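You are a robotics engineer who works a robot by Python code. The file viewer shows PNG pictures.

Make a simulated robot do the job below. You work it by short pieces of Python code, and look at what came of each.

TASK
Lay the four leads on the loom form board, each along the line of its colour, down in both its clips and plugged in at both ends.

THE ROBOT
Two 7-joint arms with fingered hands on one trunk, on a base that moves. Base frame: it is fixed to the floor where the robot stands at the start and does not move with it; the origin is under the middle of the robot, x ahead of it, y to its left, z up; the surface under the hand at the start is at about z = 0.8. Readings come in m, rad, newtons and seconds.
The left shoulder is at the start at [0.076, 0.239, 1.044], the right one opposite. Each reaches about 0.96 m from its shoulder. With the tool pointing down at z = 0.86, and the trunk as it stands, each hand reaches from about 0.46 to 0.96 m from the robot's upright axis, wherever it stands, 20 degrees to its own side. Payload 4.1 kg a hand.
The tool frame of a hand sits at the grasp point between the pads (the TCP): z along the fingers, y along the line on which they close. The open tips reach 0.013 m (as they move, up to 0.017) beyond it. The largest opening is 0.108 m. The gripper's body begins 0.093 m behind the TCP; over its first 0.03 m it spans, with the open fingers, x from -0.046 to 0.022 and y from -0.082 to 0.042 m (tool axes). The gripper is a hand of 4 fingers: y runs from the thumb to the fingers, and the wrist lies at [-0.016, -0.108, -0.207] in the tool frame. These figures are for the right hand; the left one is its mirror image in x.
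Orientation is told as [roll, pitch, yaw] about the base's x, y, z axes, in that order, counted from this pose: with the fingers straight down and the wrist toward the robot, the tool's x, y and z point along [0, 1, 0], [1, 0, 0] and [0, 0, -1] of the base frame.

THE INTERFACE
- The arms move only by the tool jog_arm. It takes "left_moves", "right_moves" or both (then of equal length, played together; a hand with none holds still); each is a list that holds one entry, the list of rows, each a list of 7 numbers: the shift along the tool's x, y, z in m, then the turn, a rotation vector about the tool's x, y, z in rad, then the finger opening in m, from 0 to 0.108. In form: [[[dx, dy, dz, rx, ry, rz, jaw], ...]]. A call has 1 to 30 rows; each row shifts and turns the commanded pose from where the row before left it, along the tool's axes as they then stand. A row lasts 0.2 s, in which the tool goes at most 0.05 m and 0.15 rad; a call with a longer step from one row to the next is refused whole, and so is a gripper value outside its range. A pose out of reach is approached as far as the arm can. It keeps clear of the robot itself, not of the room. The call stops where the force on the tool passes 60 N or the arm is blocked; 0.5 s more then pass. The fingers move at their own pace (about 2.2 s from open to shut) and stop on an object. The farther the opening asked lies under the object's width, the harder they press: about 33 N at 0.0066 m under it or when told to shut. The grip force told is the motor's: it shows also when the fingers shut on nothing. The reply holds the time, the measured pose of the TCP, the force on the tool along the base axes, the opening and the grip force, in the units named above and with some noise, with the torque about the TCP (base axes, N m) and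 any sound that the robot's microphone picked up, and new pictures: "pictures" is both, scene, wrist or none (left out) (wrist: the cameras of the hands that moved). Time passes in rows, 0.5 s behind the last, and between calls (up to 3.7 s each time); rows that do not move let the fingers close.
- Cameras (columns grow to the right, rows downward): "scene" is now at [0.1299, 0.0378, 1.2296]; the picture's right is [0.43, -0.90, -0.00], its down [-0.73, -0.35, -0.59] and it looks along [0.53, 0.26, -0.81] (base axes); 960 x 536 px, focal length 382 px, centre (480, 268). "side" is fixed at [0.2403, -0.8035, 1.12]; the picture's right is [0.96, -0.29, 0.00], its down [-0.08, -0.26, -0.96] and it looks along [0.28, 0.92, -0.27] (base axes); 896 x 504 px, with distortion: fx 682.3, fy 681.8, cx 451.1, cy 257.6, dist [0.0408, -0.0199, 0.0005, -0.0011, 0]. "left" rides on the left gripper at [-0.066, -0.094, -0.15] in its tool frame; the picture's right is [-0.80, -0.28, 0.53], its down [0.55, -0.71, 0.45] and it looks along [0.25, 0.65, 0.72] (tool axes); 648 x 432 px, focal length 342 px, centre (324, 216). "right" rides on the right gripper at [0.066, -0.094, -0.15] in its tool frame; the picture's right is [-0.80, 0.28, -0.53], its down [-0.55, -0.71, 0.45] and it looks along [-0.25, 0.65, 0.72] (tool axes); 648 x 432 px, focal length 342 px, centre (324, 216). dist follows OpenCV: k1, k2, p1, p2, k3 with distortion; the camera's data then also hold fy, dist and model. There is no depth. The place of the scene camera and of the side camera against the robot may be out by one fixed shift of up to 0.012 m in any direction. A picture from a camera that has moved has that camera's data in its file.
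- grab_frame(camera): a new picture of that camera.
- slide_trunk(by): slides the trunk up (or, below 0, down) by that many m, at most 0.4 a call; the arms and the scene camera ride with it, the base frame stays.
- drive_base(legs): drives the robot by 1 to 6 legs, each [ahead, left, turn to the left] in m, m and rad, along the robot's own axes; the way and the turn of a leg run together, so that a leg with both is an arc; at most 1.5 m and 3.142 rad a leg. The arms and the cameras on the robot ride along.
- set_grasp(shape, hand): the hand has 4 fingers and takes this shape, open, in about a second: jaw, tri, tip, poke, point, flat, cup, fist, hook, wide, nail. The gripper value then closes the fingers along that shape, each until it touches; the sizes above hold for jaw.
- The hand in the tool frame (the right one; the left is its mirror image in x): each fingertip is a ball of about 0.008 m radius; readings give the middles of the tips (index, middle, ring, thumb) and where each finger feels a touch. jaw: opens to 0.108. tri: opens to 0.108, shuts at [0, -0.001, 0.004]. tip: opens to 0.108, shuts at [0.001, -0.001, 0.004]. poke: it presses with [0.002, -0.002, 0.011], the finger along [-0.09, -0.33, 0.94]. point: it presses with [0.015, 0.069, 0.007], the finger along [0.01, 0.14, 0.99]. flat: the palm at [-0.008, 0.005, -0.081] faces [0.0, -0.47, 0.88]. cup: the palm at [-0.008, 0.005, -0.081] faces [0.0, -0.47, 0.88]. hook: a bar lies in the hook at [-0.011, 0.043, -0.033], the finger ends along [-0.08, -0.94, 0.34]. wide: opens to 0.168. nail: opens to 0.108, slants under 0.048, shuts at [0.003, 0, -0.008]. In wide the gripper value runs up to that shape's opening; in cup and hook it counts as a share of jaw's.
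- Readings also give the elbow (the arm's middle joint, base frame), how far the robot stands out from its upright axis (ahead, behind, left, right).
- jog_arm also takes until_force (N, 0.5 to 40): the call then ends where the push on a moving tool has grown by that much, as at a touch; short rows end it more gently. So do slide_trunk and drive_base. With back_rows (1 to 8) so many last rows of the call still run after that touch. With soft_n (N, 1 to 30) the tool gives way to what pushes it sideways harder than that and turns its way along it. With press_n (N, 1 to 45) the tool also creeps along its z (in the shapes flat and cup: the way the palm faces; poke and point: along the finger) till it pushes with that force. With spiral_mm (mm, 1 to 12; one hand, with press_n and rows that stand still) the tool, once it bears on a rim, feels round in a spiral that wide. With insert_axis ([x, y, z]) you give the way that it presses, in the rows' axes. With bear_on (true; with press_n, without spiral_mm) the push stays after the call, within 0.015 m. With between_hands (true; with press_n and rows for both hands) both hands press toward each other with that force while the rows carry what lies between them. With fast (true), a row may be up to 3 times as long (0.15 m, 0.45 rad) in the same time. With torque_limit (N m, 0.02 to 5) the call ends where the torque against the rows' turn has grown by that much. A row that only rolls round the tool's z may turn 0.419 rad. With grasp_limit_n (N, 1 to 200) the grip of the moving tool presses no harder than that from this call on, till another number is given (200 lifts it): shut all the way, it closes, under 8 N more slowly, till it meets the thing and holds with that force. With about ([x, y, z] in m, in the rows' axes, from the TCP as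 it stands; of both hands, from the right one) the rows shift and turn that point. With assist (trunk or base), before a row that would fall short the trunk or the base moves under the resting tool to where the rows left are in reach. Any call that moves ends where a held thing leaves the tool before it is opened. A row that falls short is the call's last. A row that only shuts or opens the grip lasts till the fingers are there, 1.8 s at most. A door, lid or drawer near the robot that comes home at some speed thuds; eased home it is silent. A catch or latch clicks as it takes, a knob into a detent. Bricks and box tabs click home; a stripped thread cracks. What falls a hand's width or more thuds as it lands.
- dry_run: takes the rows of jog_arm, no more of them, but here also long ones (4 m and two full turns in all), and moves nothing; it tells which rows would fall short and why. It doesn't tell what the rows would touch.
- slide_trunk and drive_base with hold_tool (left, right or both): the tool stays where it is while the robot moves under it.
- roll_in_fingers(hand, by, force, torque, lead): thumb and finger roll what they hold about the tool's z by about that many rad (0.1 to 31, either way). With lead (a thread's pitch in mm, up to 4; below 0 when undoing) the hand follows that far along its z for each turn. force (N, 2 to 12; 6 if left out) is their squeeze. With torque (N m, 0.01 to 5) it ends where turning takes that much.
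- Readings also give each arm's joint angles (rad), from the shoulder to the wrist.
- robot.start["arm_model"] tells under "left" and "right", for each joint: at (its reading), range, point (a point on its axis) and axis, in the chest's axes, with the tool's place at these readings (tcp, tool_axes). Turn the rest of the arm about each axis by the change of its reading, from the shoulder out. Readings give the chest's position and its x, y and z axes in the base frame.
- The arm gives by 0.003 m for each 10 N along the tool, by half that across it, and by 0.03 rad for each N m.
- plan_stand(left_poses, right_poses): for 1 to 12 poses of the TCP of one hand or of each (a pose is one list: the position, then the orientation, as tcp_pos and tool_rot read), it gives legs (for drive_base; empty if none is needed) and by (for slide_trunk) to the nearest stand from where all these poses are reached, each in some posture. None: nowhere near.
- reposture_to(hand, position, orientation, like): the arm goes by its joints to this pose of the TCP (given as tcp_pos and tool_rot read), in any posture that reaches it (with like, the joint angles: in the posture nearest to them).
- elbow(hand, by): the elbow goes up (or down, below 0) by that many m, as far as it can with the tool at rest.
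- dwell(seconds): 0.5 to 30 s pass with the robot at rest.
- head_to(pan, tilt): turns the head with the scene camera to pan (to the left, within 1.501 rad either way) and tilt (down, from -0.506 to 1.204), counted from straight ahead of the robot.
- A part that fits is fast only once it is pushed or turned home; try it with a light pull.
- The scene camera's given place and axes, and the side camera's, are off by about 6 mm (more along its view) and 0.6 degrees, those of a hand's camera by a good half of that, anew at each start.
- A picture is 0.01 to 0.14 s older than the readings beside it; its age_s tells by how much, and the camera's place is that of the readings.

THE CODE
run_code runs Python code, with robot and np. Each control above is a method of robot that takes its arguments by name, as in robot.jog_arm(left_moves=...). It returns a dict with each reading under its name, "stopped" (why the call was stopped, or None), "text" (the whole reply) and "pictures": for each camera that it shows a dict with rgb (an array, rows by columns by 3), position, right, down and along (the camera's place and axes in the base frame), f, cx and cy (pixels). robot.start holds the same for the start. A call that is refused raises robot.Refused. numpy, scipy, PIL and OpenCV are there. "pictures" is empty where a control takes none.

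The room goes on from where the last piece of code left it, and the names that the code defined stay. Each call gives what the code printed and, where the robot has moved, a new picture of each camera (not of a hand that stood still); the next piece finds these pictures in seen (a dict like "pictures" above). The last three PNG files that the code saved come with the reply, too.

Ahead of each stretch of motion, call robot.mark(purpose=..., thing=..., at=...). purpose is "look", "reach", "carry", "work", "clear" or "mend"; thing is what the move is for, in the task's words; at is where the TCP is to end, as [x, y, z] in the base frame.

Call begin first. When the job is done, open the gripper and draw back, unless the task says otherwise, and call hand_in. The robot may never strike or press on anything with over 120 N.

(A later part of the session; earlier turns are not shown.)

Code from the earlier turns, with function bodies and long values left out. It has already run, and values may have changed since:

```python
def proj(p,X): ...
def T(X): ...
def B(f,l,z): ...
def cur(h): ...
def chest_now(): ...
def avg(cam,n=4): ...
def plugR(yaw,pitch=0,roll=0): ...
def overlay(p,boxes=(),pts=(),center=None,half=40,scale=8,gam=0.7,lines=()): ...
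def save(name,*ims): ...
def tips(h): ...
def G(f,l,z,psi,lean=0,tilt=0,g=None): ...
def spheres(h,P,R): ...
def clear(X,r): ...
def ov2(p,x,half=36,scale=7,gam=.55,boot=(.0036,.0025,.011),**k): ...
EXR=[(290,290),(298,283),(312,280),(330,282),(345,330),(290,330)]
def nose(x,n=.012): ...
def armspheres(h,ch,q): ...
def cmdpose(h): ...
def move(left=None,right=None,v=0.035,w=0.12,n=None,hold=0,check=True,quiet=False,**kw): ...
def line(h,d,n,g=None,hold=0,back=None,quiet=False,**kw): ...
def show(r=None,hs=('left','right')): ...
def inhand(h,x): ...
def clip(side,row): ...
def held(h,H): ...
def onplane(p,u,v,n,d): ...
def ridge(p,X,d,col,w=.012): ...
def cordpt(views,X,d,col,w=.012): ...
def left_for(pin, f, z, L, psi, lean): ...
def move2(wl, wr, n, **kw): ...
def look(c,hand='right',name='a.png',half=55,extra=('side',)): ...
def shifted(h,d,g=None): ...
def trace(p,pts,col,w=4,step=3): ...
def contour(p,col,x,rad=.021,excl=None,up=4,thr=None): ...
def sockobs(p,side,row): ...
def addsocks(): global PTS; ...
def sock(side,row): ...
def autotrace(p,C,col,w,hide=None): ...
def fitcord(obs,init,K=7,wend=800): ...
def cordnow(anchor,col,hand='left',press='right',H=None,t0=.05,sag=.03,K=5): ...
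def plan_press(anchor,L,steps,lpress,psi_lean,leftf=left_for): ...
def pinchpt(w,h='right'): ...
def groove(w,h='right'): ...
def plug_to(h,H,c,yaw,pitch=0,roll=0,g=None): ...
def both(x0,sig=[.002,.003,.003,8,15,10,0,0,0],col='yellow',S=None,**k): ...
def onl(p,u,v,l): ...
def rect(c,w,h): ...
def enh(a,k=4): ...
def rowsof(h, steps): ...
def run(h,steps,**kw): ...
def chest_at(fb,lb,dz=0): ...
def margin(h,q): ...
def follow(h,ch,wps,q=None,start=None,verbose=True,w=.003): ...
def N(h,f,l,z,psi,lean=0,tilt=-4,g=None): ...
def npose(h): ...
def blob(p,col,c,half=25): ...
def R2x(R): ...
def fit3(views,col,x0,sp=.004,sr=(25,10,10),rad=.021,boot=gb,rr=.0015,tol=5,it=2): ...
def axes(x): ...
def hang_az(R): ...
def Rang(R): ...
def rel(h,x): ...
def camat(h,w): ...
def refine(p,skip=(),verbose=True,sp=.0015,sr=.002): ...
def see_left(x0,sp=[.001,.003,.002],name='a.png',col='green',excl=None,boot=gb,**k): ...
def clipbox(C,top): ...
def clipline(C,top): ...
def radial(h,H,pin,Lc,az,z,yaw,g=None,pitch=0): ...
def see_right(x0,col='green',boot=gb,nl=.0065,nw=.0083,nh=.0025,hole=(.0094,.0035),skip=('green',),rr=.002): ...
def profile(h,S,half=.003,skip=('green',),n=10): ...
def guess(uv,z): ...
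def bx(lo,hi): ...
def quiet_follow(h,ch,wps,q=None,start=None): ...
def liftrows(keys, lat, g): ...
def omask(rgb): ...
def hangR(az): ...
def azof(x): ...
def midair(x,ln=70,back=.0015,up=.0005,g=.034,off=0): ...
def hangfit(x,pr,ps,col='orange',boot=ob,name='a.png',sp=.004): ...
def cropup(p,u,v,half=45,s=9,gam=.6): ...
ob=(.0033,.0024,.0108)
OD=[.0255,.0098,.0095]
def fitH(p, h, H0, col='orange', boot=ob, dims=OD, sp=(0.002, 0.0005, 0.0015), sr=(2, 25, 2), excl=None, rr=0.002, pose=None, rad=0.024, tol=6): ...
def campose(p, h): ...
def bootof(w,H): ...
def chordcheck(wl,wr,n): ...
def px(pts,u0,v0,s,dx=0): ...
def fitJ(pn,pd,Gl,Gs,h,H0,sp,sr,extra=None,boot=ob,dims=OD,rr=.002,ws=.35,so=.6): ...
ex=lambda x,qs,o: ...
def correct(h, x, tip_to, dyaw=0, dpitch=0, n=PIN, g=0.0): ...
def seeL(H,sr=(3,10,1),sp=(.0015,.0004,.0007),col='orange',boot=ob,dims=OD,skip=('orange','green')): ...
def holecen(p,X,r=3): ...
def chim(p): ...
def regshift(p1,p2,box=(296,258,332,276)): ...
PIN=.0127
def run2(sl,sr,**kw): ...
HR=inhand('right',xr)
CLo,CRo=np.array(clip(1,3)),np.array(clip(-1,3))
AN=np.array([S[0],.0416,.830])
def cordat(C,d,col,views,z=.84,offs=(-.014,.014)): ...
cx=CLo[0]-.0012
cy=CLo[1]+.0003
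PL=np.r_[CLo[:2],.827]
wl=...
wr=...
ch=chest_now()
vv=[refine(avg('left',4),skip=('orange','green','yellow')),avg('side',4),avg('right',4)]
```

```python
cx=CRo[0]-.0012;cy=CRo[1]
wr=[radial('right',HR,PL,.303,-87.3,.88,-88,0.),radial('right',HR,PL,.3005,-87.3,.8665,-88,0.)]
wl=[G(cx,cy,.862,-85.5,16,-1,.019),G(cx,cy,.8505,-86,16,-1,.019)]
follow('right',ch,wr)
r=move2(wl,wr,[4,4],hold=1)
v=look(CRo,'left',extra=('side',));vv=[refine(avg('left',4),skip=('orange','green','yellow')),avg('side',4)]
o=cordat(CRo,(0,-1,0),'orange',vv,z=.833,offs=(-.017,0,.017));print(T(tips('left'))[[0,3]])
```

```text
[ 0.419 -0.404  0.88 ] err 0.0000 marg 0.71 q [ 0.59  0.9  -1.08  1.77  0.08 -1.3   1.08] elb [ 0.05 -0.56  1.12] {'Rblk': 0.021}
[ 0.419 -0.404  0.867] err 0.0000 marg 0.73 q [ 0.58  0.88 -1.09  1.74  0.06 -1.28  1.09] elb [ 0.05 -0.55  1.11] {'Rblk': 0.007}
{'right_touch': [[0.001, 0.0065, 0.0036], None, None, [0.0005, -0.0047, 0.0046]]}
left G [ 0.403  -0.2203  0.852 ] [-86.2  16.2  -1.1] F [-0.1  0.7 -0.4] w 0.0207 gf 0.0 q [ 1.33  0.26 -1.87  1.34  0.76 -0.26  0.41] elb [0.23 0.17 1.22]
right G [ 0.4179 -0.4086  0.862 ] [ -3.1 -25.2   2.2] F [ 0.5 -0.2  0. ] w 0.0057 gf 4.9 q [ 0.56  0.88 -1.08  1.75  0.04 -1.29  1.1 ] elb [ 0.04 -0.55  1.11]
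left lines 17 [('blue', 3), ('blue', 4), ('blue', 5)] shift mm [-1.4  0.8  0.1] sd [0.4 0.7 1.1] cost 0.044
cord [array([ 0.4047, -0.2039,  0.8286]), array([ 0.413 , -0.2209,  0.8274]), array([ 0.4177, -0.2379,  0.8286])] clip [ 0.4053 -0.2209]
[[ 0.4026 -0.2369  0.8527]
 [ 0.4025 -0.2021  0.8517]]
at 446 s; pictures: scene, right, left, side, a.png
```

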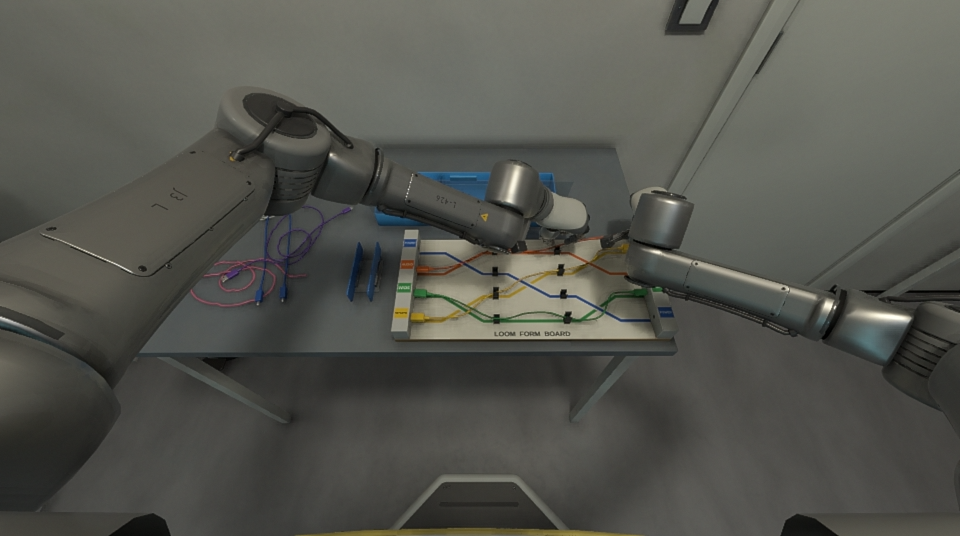

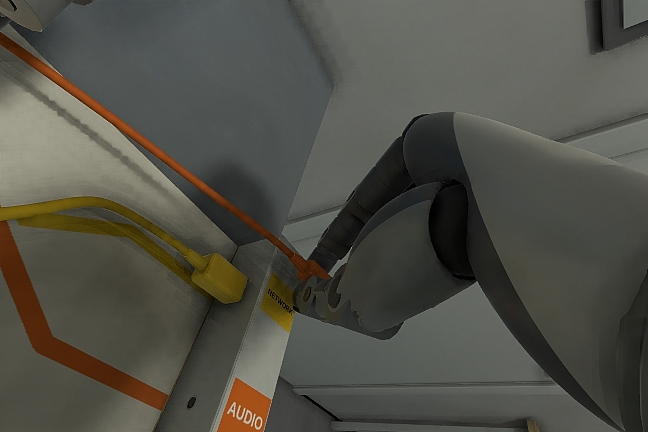

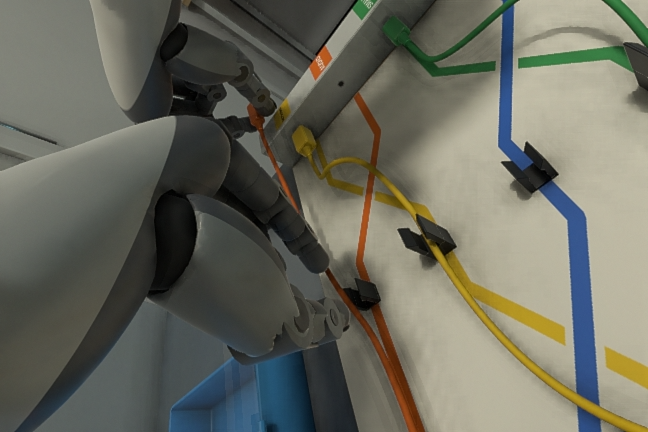

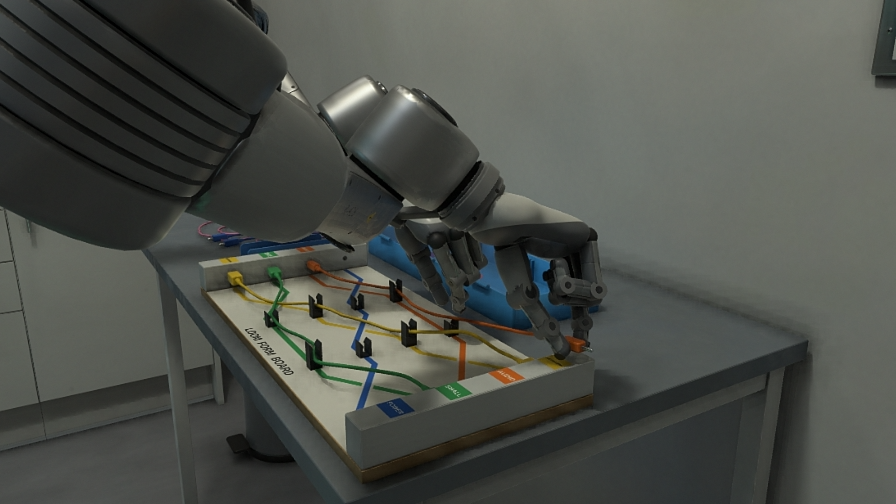

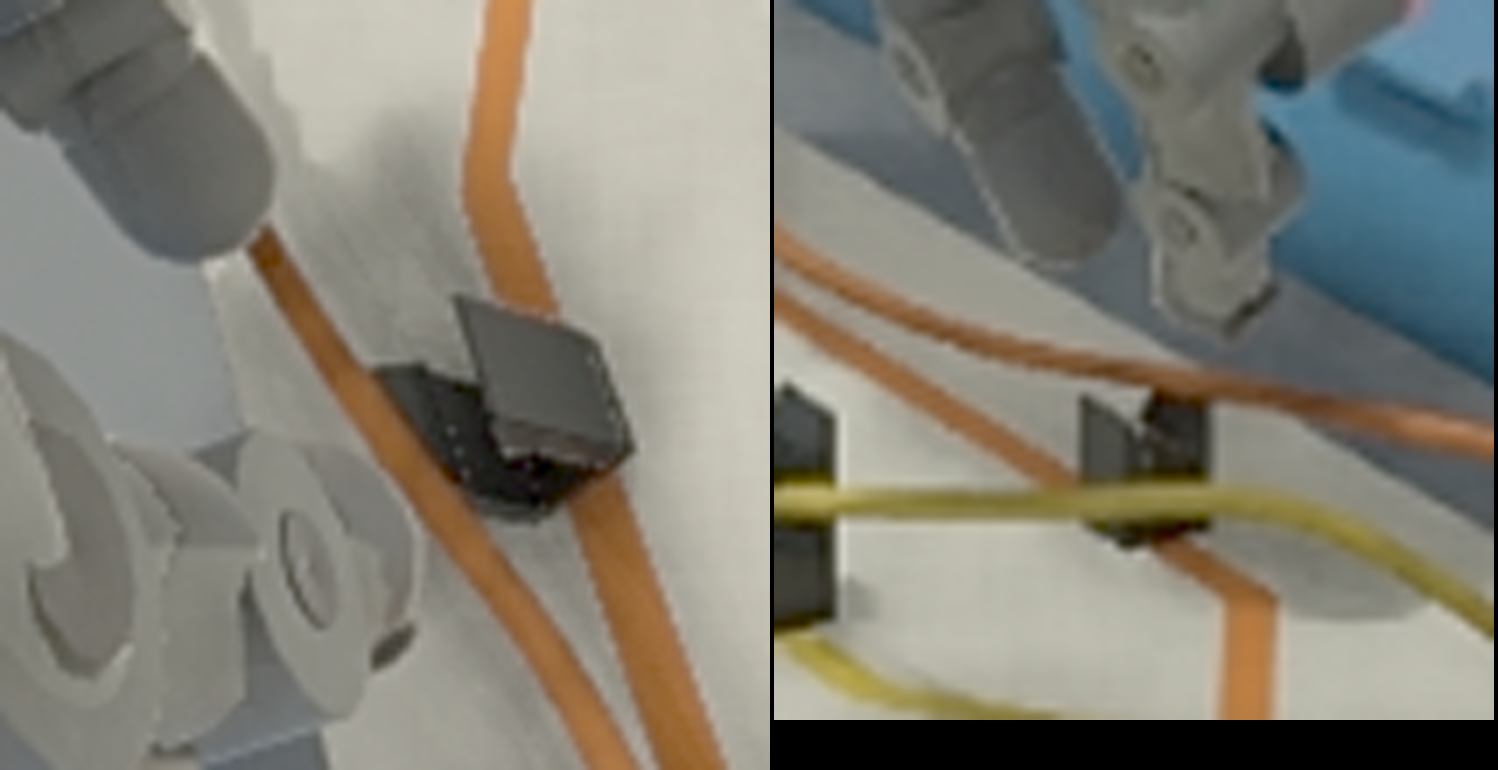

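```python
r=move(right=[radial('right',HR,PL,.301,-90.3,.8665,-90,0.)],n=5,hold=1)
v=look(CRo,'left',extra=('side',));vv=[refine(avg('left',4),skip=('orange','green','yellow')),avg('side',4)]
o=cordat(CRo,(0,-1,0),'orange',vv,z=.833,offs=(-.017,0,.017));print(T(tips('left'))[[0,3]])
```

```text
{'right_touch': [[0.0009, 0.0052, 0.0035], None, None, [0.0015, -0.0051, 0.0039]]}
right G [ 0.404  -0.4045  0.8626] [ -4.9 -24.9   2.1] F [-0.2 -0.1 -1.2] w 0.0043 gf 5.3 q [ 0.54  0.89 -1.07  1.79  0.04 -1.34  1.12] elb [ 0.03 -0.55  1.11]
left lines 18 [('blue', 3), ('blue', 4), ('blue', 5)] shift mm [-1.4  0.9  0.1] sd [0.4 0.7 1.1] cost 0.044
cord [array([ 0.3937, -0.2039,  0.8324]), array([ 0.4033, -0.2209,  0.8303]), array([ 0.4075, -0.2379,  0.8312])] clip [ 0.4053 -0.2209]
[[ 0.4026 -0.2368  0.8527]
 [ 0.4025 -0.202   0.8517]]
at 448 s; pictures: scene, right, side, a.png
```

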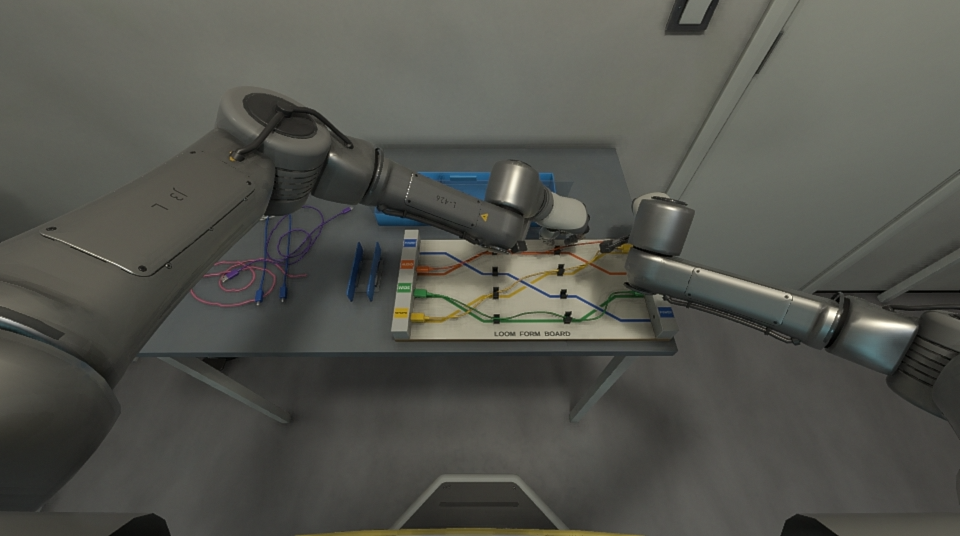

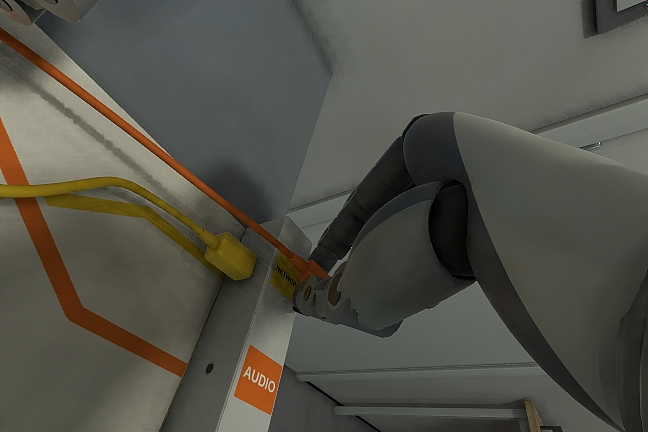

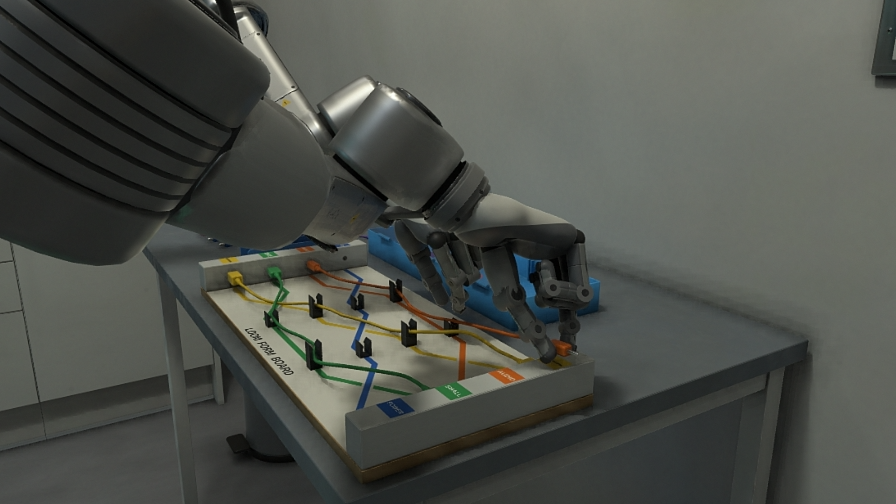

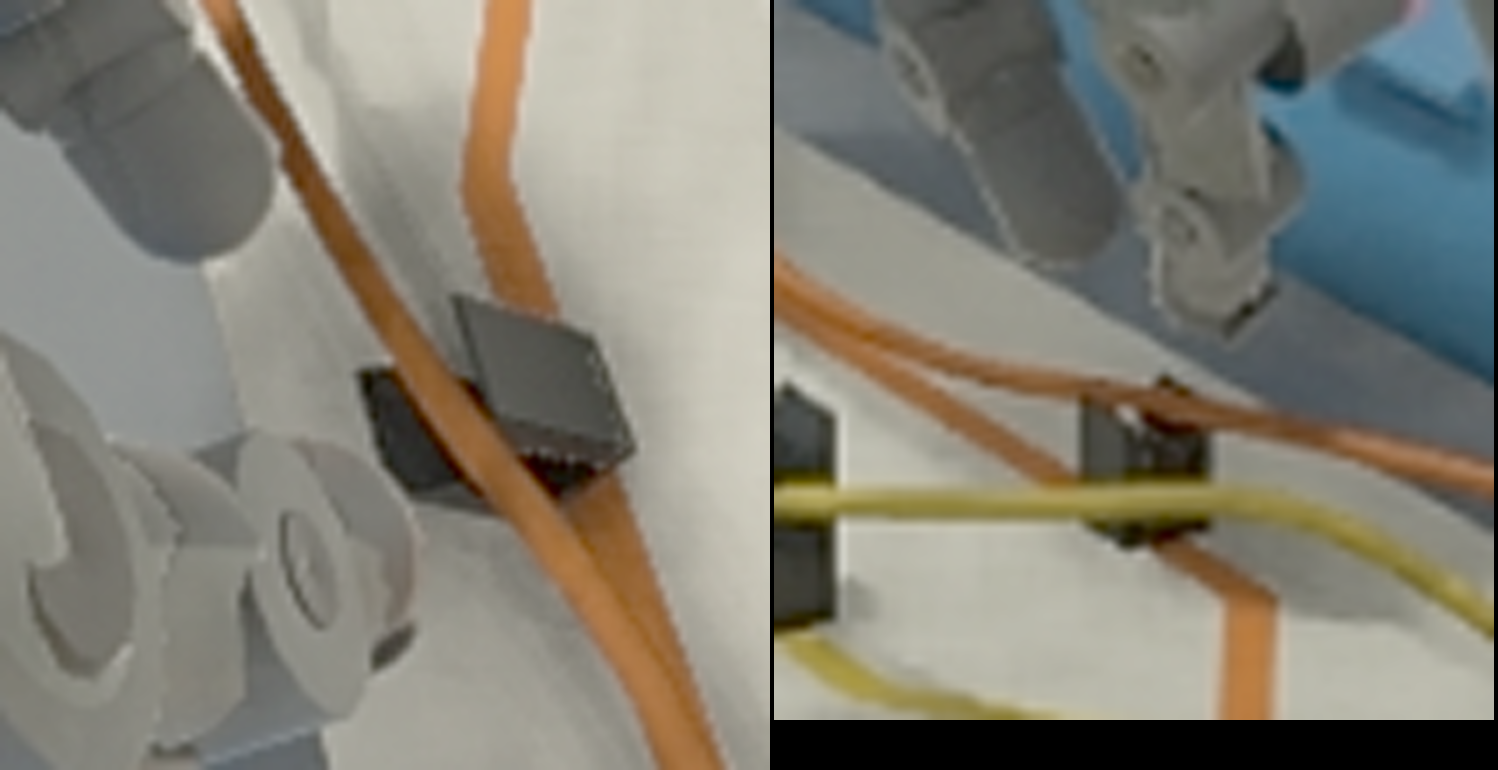

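```python
robot.mark(purpose='work',thing='orange lead, second clip',at=list(map(float,B(*CRo[:2],.827))))
cx=CRo[0]-.0022;cy=CRo[1]-.0005
wl=[G(cx,cy,.8445,-74,16,-1,.019),G(cx+.0003,cy,.834,-75,16,-1,.019),G(cx+.0008,cy,.8235,-79,16,-1,.019)]
wr=[radial('right',HR,PL,.301,-90.3,.8665,-90,0.),radial('right',HR,PL,.300,-90.3,.8665,-90,0.),radial('right',HR,PL,.298,-90.3,.8665,-90,0.)]
follow('left',chest_now(),wl)
r=move2(wl,wr,[3,4,5],hold=2)
v=look(CRo,'left',extra=('side',))
```

```text
[ 0.402 -0.222  0.848] err 0.0000 marg 0.65 q [ 1.2   0.25 -1.73  1.34  0.56 -0.48  0.59] elb [0.21 0.17 1.18] {'lid': 0.027}
[ 0.402 -0.221  0.838] err 0.0000 marg 0.64 q [ 1.19  0.23 -1.74  1.31  0.56 -0.45  0.57] elb [0.21 0.17 1.17] {'lid': 0.03}
[ 0.403 -0.221  0.827] err 0.0000 marg 0.62 q [ 1.21  0.22 -1.8   1.27  0.62 -0.36  0.51] elb [0.21 0.17 1.18] {'lid': 0.033}
{'left_touch': [[-0.002, 0.0065, 0.0023], None, None, None], 'right_touch': [[0.0011, 0.0059, 0.0046], None, None, [0.0013, -0.0051, 0.0041]]}
left G [ 0.404  -0.2203  0.824 ] [-78.7  16.1  -1. ] F [0.  1.6 4.3] w 0.0215 gf 11.6 q [ 1.2   0.23 -1.76  1.29  0.61 -0.39  0.49] elb [0.21 0.17 1.17]
right G [ 0.4048 -0.4043  0.8653] [ -4.9 -24.9   2.1] F [-0.   0.3 -0.3] w 0.0054 gf 4.8 q [ 0.55  0.9  -1.09  1.79  0.04 -1.34  1.13] elb [ 0.04 -0.55  1.11]
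at 452 s; pictures: scene, left, side, a.png
```

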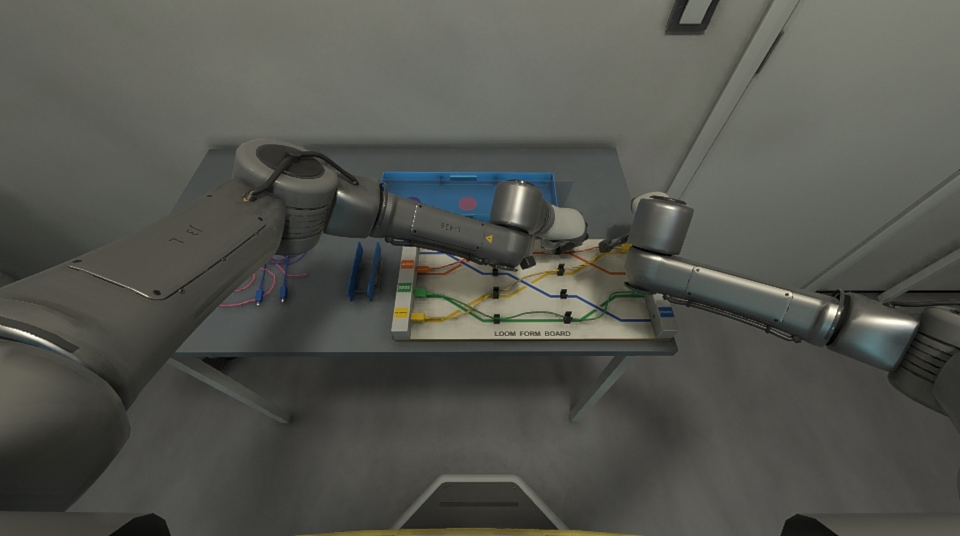

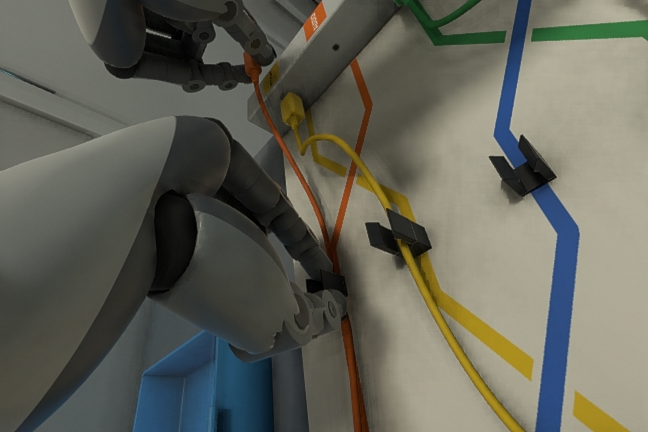

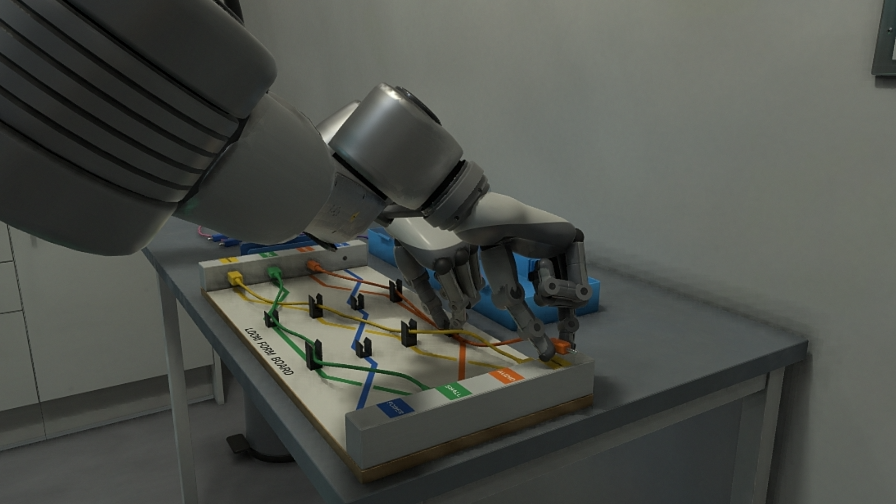

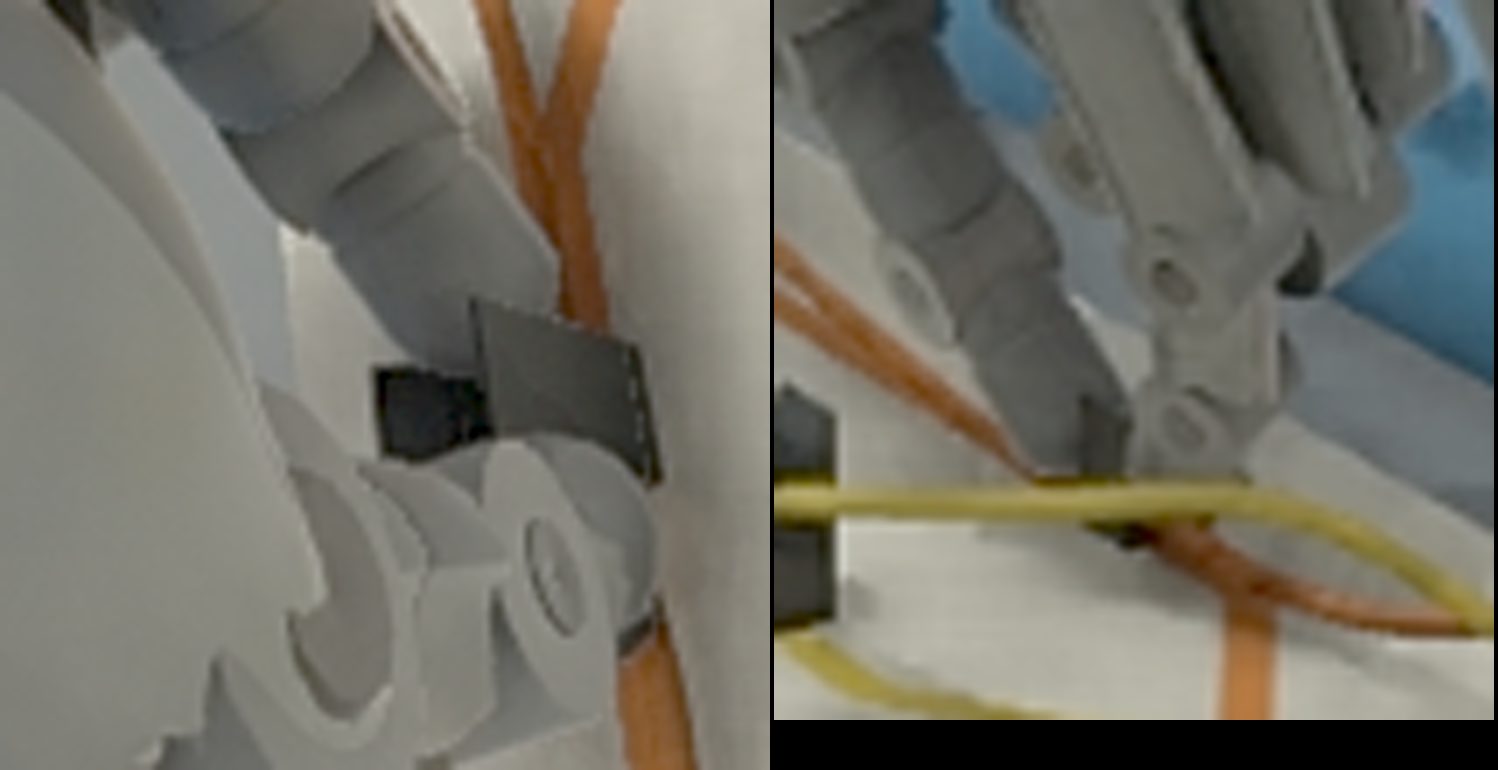

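```python
S=sock(-1,2);print(S);ch=chest_now();res=[]
for psi in(-100,-110,-120):
  for ln in(0,8,16):
    for f_ in(.385,.395,.405):
      for l_ in(-.225,):
        w=G(f_,l_,.888,psi,ln,-2,.019);q=camat('left',w);X,rr_=spheres('left',*w[:2]);cl=clear(X,rr_)['lid'];em,mg,qq,el=quiet_follow('left',ch,[G(cx,cy,.86,-82,16,-1),w])
        res.append((psi,ln,f_,np.round(T(q['position']),3),np.round(proj(q,B(*S))),round(cl,3),round(mg,2),round(em,4)))
for x in res:
    if x[3][0]>.325 and x[5]>.012: print(x)
```

```text
[ 0.3507 -0.385   0.8301]
(-100, 0, 0.385, array([ 0.337, -0.114,  1.036]), array([318., 161.]), 0.02, 0.03, np.float64(0.0001))
(-100, 8, 0.395, array([ 0.328, -0.111,  1.025]), array([329., 148.]), 0.025, 0.11, np.float64(0.0001))
(-100, 8, 0.405, array([ 0.338, -0.111,  1.025]), array([336., 140.]), 0.016, 0.62, np.float64(0.0002))
(-110, 0, 0.385, array([ 0.357, -0.108,  1.036]), array([295., 179.]), 0.02, 0.52, np.float64(0.0002))
(-110, 8, 0.385, array([ 0.339, -0.101,  1.025]), array([303., 176.]), 0.034, 0.03, np.float64(0.0001))
(-110, 8, 0.395, array([ 0.349, -0.101,  1.025]), array([308., 167.]), 0.025, 0.03, np.float64(0.0001))
(-110, 8, 0.405, array([ 0.359, -0.101,  1.025]), array([314., 159.]), 0.016, 0.03, np.float64(0.0001))
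(-110, 16, 0.395, array([ 0.333, -0.094,  1.012]), array([315., 163.]), 0.037, 0.18, np.float64(0.0001))
(-110, 16, 0.405, array([ 0.343, -0.094,  1.012]), array([319., 154.]), 0.028, 0.14, np.float64(0.0001))
(-120, 0, 0.385, array([ 0.378, -0.105,  1.036]), array([275., 198.]), 0.019, 0.42, np.float64(0.0003))
(-120, 8, 0.385, array([ 0.361, -0.095,  1.025]), array([285., 197.]), 0.029, 0.03, np.float64(0.0001))
(-120, 8, 0.395, array([ 0.371, -0.095,  1.025]), array([290., 189.]), 0.019, 0.03, np.float64(0.0001))
(-120, 16, 0.385, array([ 0.346, -0.086,  1.012]), array([295., 195.]), 0.039, 0.09, np.float64(0.0001))
(-120, 16, 0.395, array([ 0.356, -0.086,  1.012]), array([299., 186.]), 0.029, 0.06, np.float64(0.0001))
(-120, 16, 0.405, array([ 0.366, -0.086,  1.012]), array([303., 177.]), 0.02, 0.03, np.float64(0.0001))
at 452 s; pictures: none, as the robot has not moved
```

```python
wl=[G(cx+.0008,cy,.845,-80,16,-1,.021),G(.399,-.222,.872,-89,11,-1,.021),G(.394,-.224,.885,-98,6,-2,.021),G(.392,-.225,.888,-103,4,-2,.021)]
cl=S[1]+.0255+.008
wr=[plug_to('right',HR,[.400,-.402,.869],-90,0,0,0.),plug_to('right',HR,[.372,-.368,.872],-90,0,0,0.),plug_to('right',HR,[.352,cl+.001,.858],-90,0,0,0.),plug_to('right',HR,[S[0],cl,.8315],-90,0,0,0.)]
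follow('left',ch,wl);follow('right',ch,wr)
robot.mark(purpose='carry',thing='orange lead, right plug',at=list(map(float,wr[-1][0])))
r=move2(wl,wr,[3,5,4,5],hold=1)
def seeR(x0,col='orange',boot=ob,skip=('orange','green','yellow'),sp=.002,sr=(5,5,5),hole=.005,pinr=.00175):
    pl=refine(avg('left',8),skip=skip,verbose=False);pr=refine(avg('right',5),skip=skip,verbose=False);pr['excl']=EXR
    x_,sd,c=fit3([pr,pl],col,x0,sp=sp,sr=sr,rr=.002,tol=4,it=3,boot=boot);print('plug',x_[:6],round(c,3),'pin',nose(x_,PIN),'front',nose(x_,0),'shift',pr.get('shift'),pl.get('shift'),'sd',np.round(sd,4))
    Rp=plugR(*x_[3:6]);cc=B(*x_[:3]);nb=np.array([cc+Rp@[a,b*pinr,0] for a,b in[(x_[6]/2,-1),(x_[6]/2+PIN,-1),(x_[6]/2+PIN,1),(x_[6]/2,1)]])
    ci=np.array([B(S[0]+hole/2*np.cos(t),S[1],S[2]+hole/2*np.sin(t)) for t in np.linspace(0,6.3,20)])
    save('a.png',ov2(pr,x_,half=50,scale=7,boot=boot),ov2(pl,x_,half=28,scale=13,boot=boot))
    save('b.png',enh(overlay(pl,center=B(*S),half=18,scale=22,gam=1,lines=[ci,nb]),2.5),enh(overlay(pl,center=B(*S),half=18,scale=22,gam=1),2.5));return x_,pl,pr
P,R=cur('right');y1,pl1,pr1=seeR(np.r_[T(P+R@HR[0]),R2x(R@HR[1]),OD]);rel('right',y1)
```

```text
[ 0.403 -0.221  0.849] err 0.0000 marg 0.65 q [ 1.25  0.25 -1.78  1.32  0.67 -0.38  0.48] elb [0.22 0.17 1.19] {'lid': 0.028}
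[ 0.398 -0.222  0.876] err 0.0001 marg 0.44 q [ 1.54  0.21 -2.13  1.33  1.02 -0.02  0.46] elb [0.24 0.13 1.29] {'lid': 0.023}
[ 0.394 -0.224  0.889] err 0.0001 marg 0.05 q [ 1.72  0.05 -2.51  1.18  0.98  0.44  0.76] elb [0.23 0.06 1.33] {'lid': 0.021}
[ 0.392 -0.225  0.892] err 0.0001 marg 0.03 q [ 1.68  0.04 -2.54  1.06  0.77  0.58  0.93] elb [0.23 0.06 1.32] {'lid': 0.021, 'arm-lid': 0.03}
[ 0.4   -0.4    0.869] err 0.0000 marg 0.66 q [ 0.55  0.89 -1.09  1.8   0.04 -1.34  1.13] elb [ 0.04 -0.55  1.11] {'Rblk': 0.01}
[ 0.372 -0.366  0.872] err 0.0000 marg 0.55 q [ 0.53  0.86 -1.11  1.89  0.   -1.46  1.15] elb [ 0.04 -0.54  1.1 ] {'Rblk': 0.011}
[ 0.352 -0.348  0.858] err 0.0000 marg 0.51 q [ 0.51  0.83 -1.14  1.91 -0.05 -1.49  1.18] elb [ 0.03 -0.54  1.08] {'Rblk': 0.026}
[ 0.35  -0.349  0.832] err 0.0000 marg 0.56 q [ 0.49  0.81 -1.16  1.84 -0.08 -1.44  1.21] elb [ 0.02 -0.53  1.07] {'Rblk': 0.024}
{'right_touch': [[0.0011, 0.0062, 0.0042], None, None, [0.0014, -0.0051, 0.0037]]}
left G [ 0.3941 -0.2264  0.8873] [-102.8    4.    -2.1] F [-0.6 -0.3 -0.1] w 0.0234 gf 0.0 q [ 1.71  0.04 -2.54  1.1   0.81  0.56  0.9 ] elb [0.23 0.06 1.32]
right G [ 0.352  -0.3526  0.8277] [ -4.9 -24.9   2.1] F [-0.1 -0.8  0.1] w 0.0054 gf 4.7 q [ 0.48  0.81 -1.16  1.86 -0.09 -1.46  1.21] elb [ 0.02 -0.54  1.07]
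few lines 0
plug [  0.351   -0.3538   0.8301 -94.4194   3.3461  -0.1015] 0.06 pin [ 0.349  -0.3791  0.8316] front [ 0.35   -0.3665  0.8308] shift None [ 0.0002 -0.0001 -0.    ] sd [0.0002 0.0004 0.0003 3.1381 1.0002 0.8848]
plug centre from the tips (nose, side, up) mm [ 1.9 -0.7  2.3] tip line in plug axes [-0.02  1.    0.05]
at 456 s; pictures: scene, right, left, side, a.png, b.png
```

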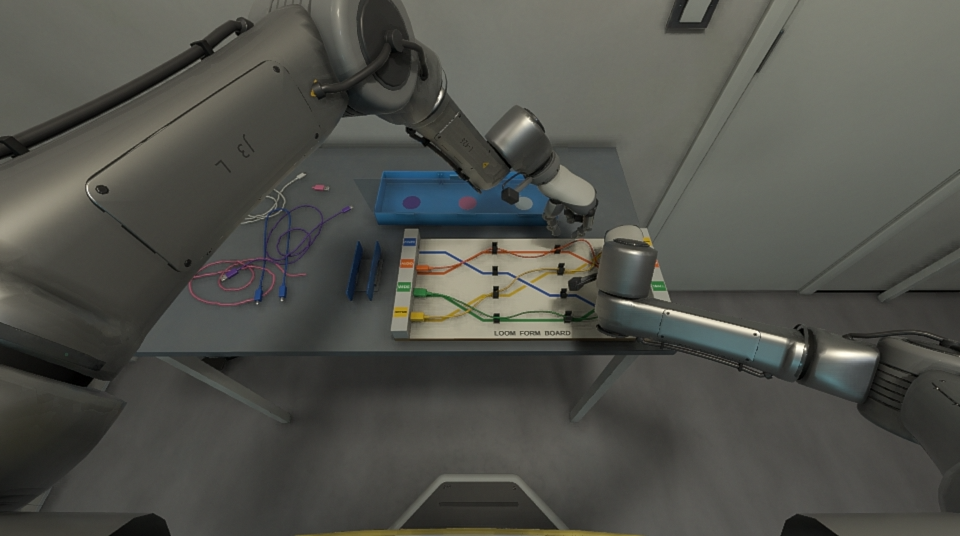

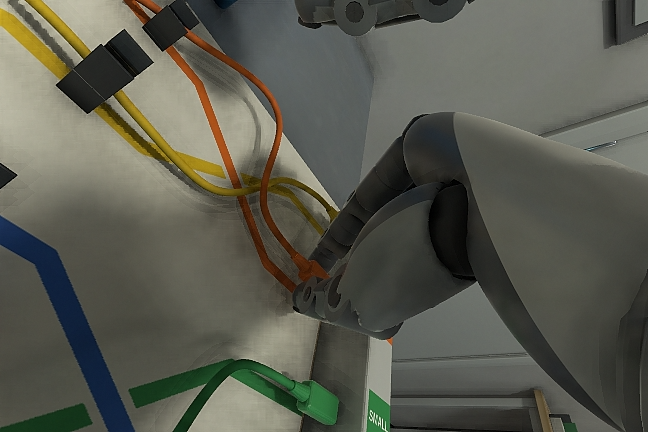

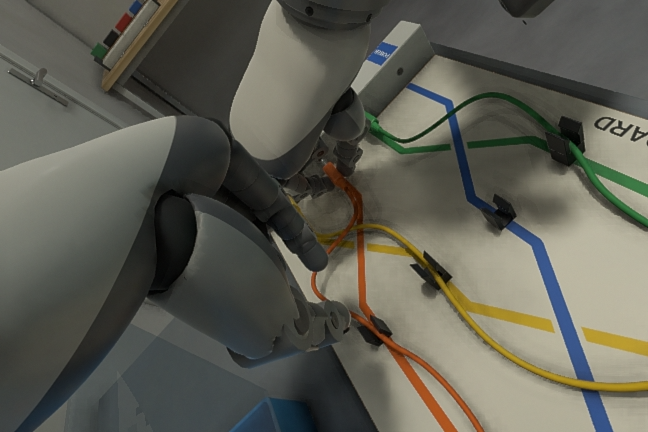

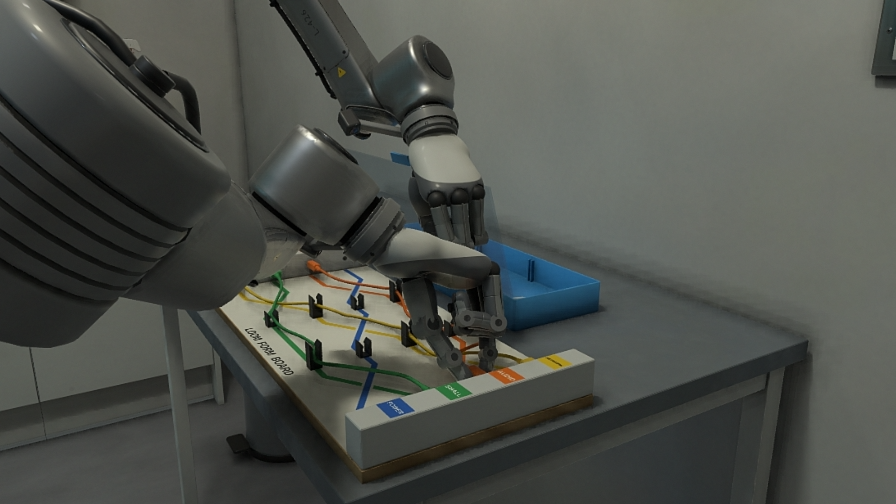

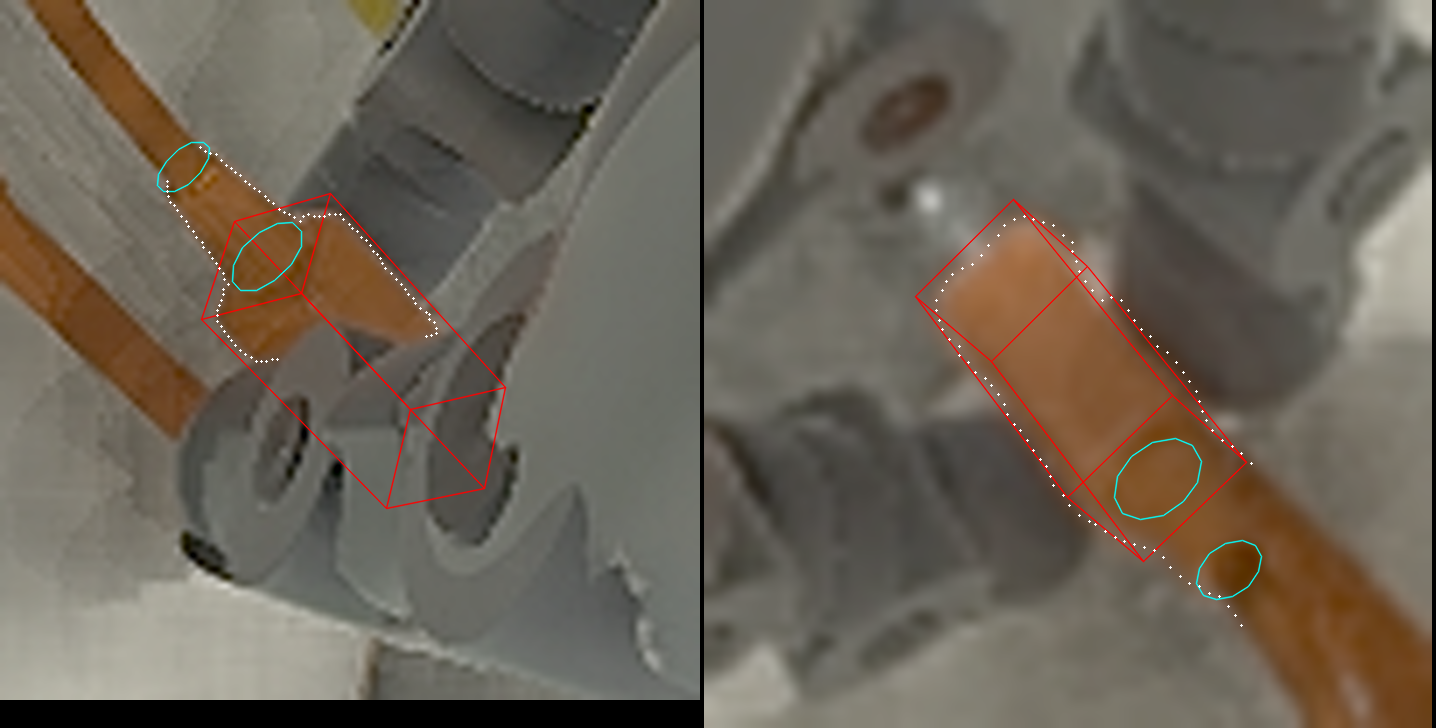

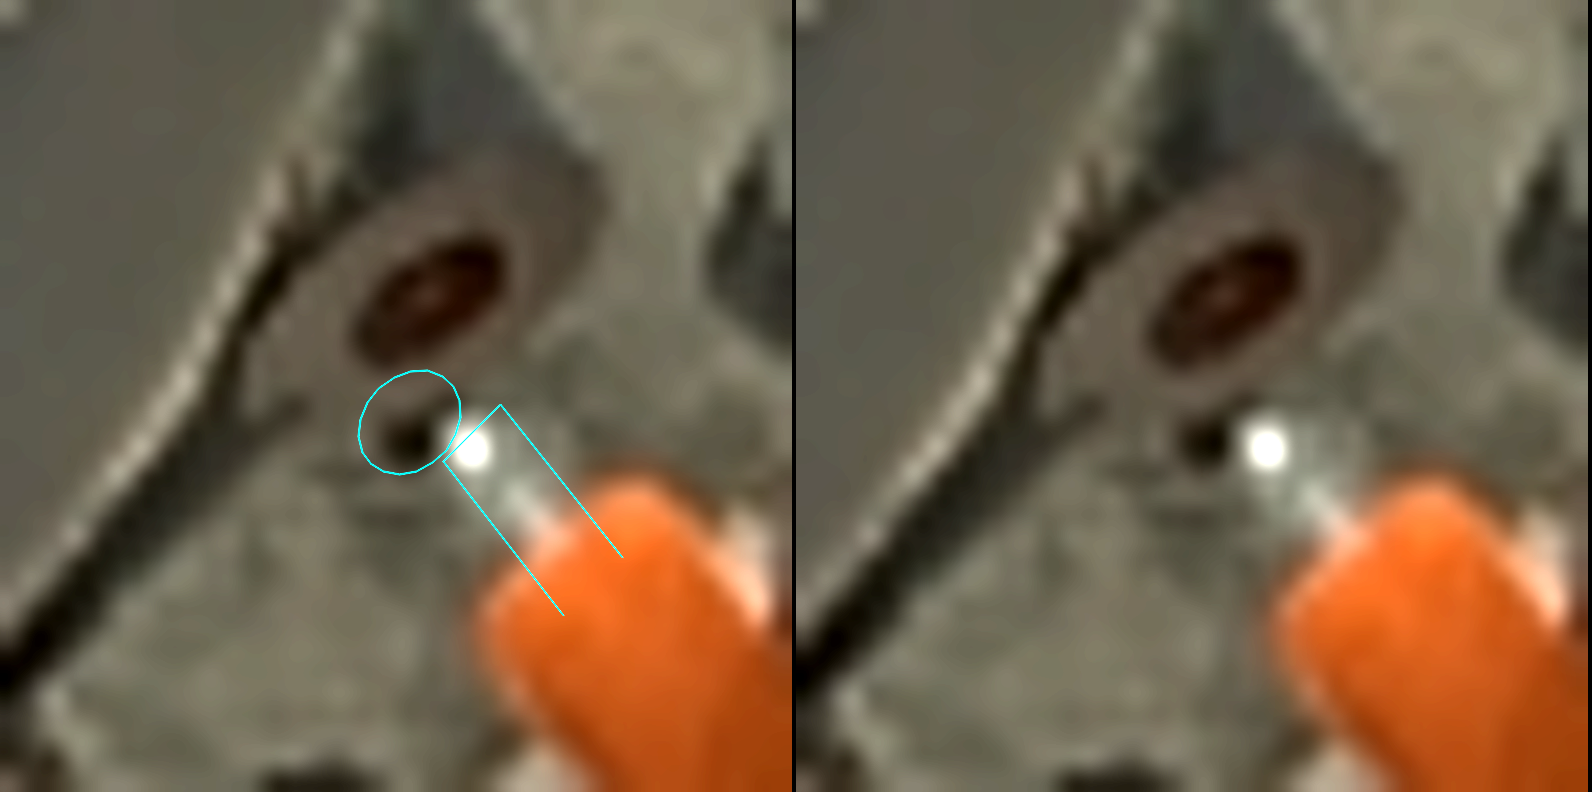

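```python
robot.mark(purpose='work',thing='orange lead, right plug',at=list(map(float,B(S[0],-.372,.83))))
w=correct('right',y1,[S[0],S[1]+.002,S[2]],dyaw=4.2,dpitch=-2.5);print(T(w[0]-cmdpose('right')[0]));HR=inhand('right',y1)
r=move(right=[w],n=4,hold=1,grasp_limit_n=7)
P,R=cur('right');y2,pl2,pr2=seeR(np.r_[T(P+R@HR[0]),R2x(R@HR[1]),OD],sr=(4,3,3));rel('right',y2)
```

```text
[-0.0005 -0.002  -0.0002]
{'right_touch': [[0.0016, 0.0061, 0.0045], None, None, [0.0013, -0.0044, 0.0042]]}
right G [ 0.3508 -0.3544  0.8274] [ -0.7 -22.8   1.8] F [ 0.1 -0.  -0.4] w 0.0053 gf 7.7 q [ 0.47  0.86 -1.15  1.89 -0.08 -1.36  1.19] elb [ 0.01 -0.55  1.08]
few lines 2
plug [  0.3511  -0.3541   0.8299 -89.8201   2.0749  -1.9196] 0.057 pin [ 0.3512 -0.3795  0.8308] front [ 0.3512 -0.3668  0.8303] shift None [0.0003 0.0002 0.0001] sd [0.0002 0.0003 0.0002 2.7069 0.8852 0.7962]
plug centre from the tips (nose, side, up) mm [ 0.8 -0.1  3.2] tip line in plug axes [-0.05  1.    0.01]
at 457 s; pictures: scene, right, side, a.png, b.png
```

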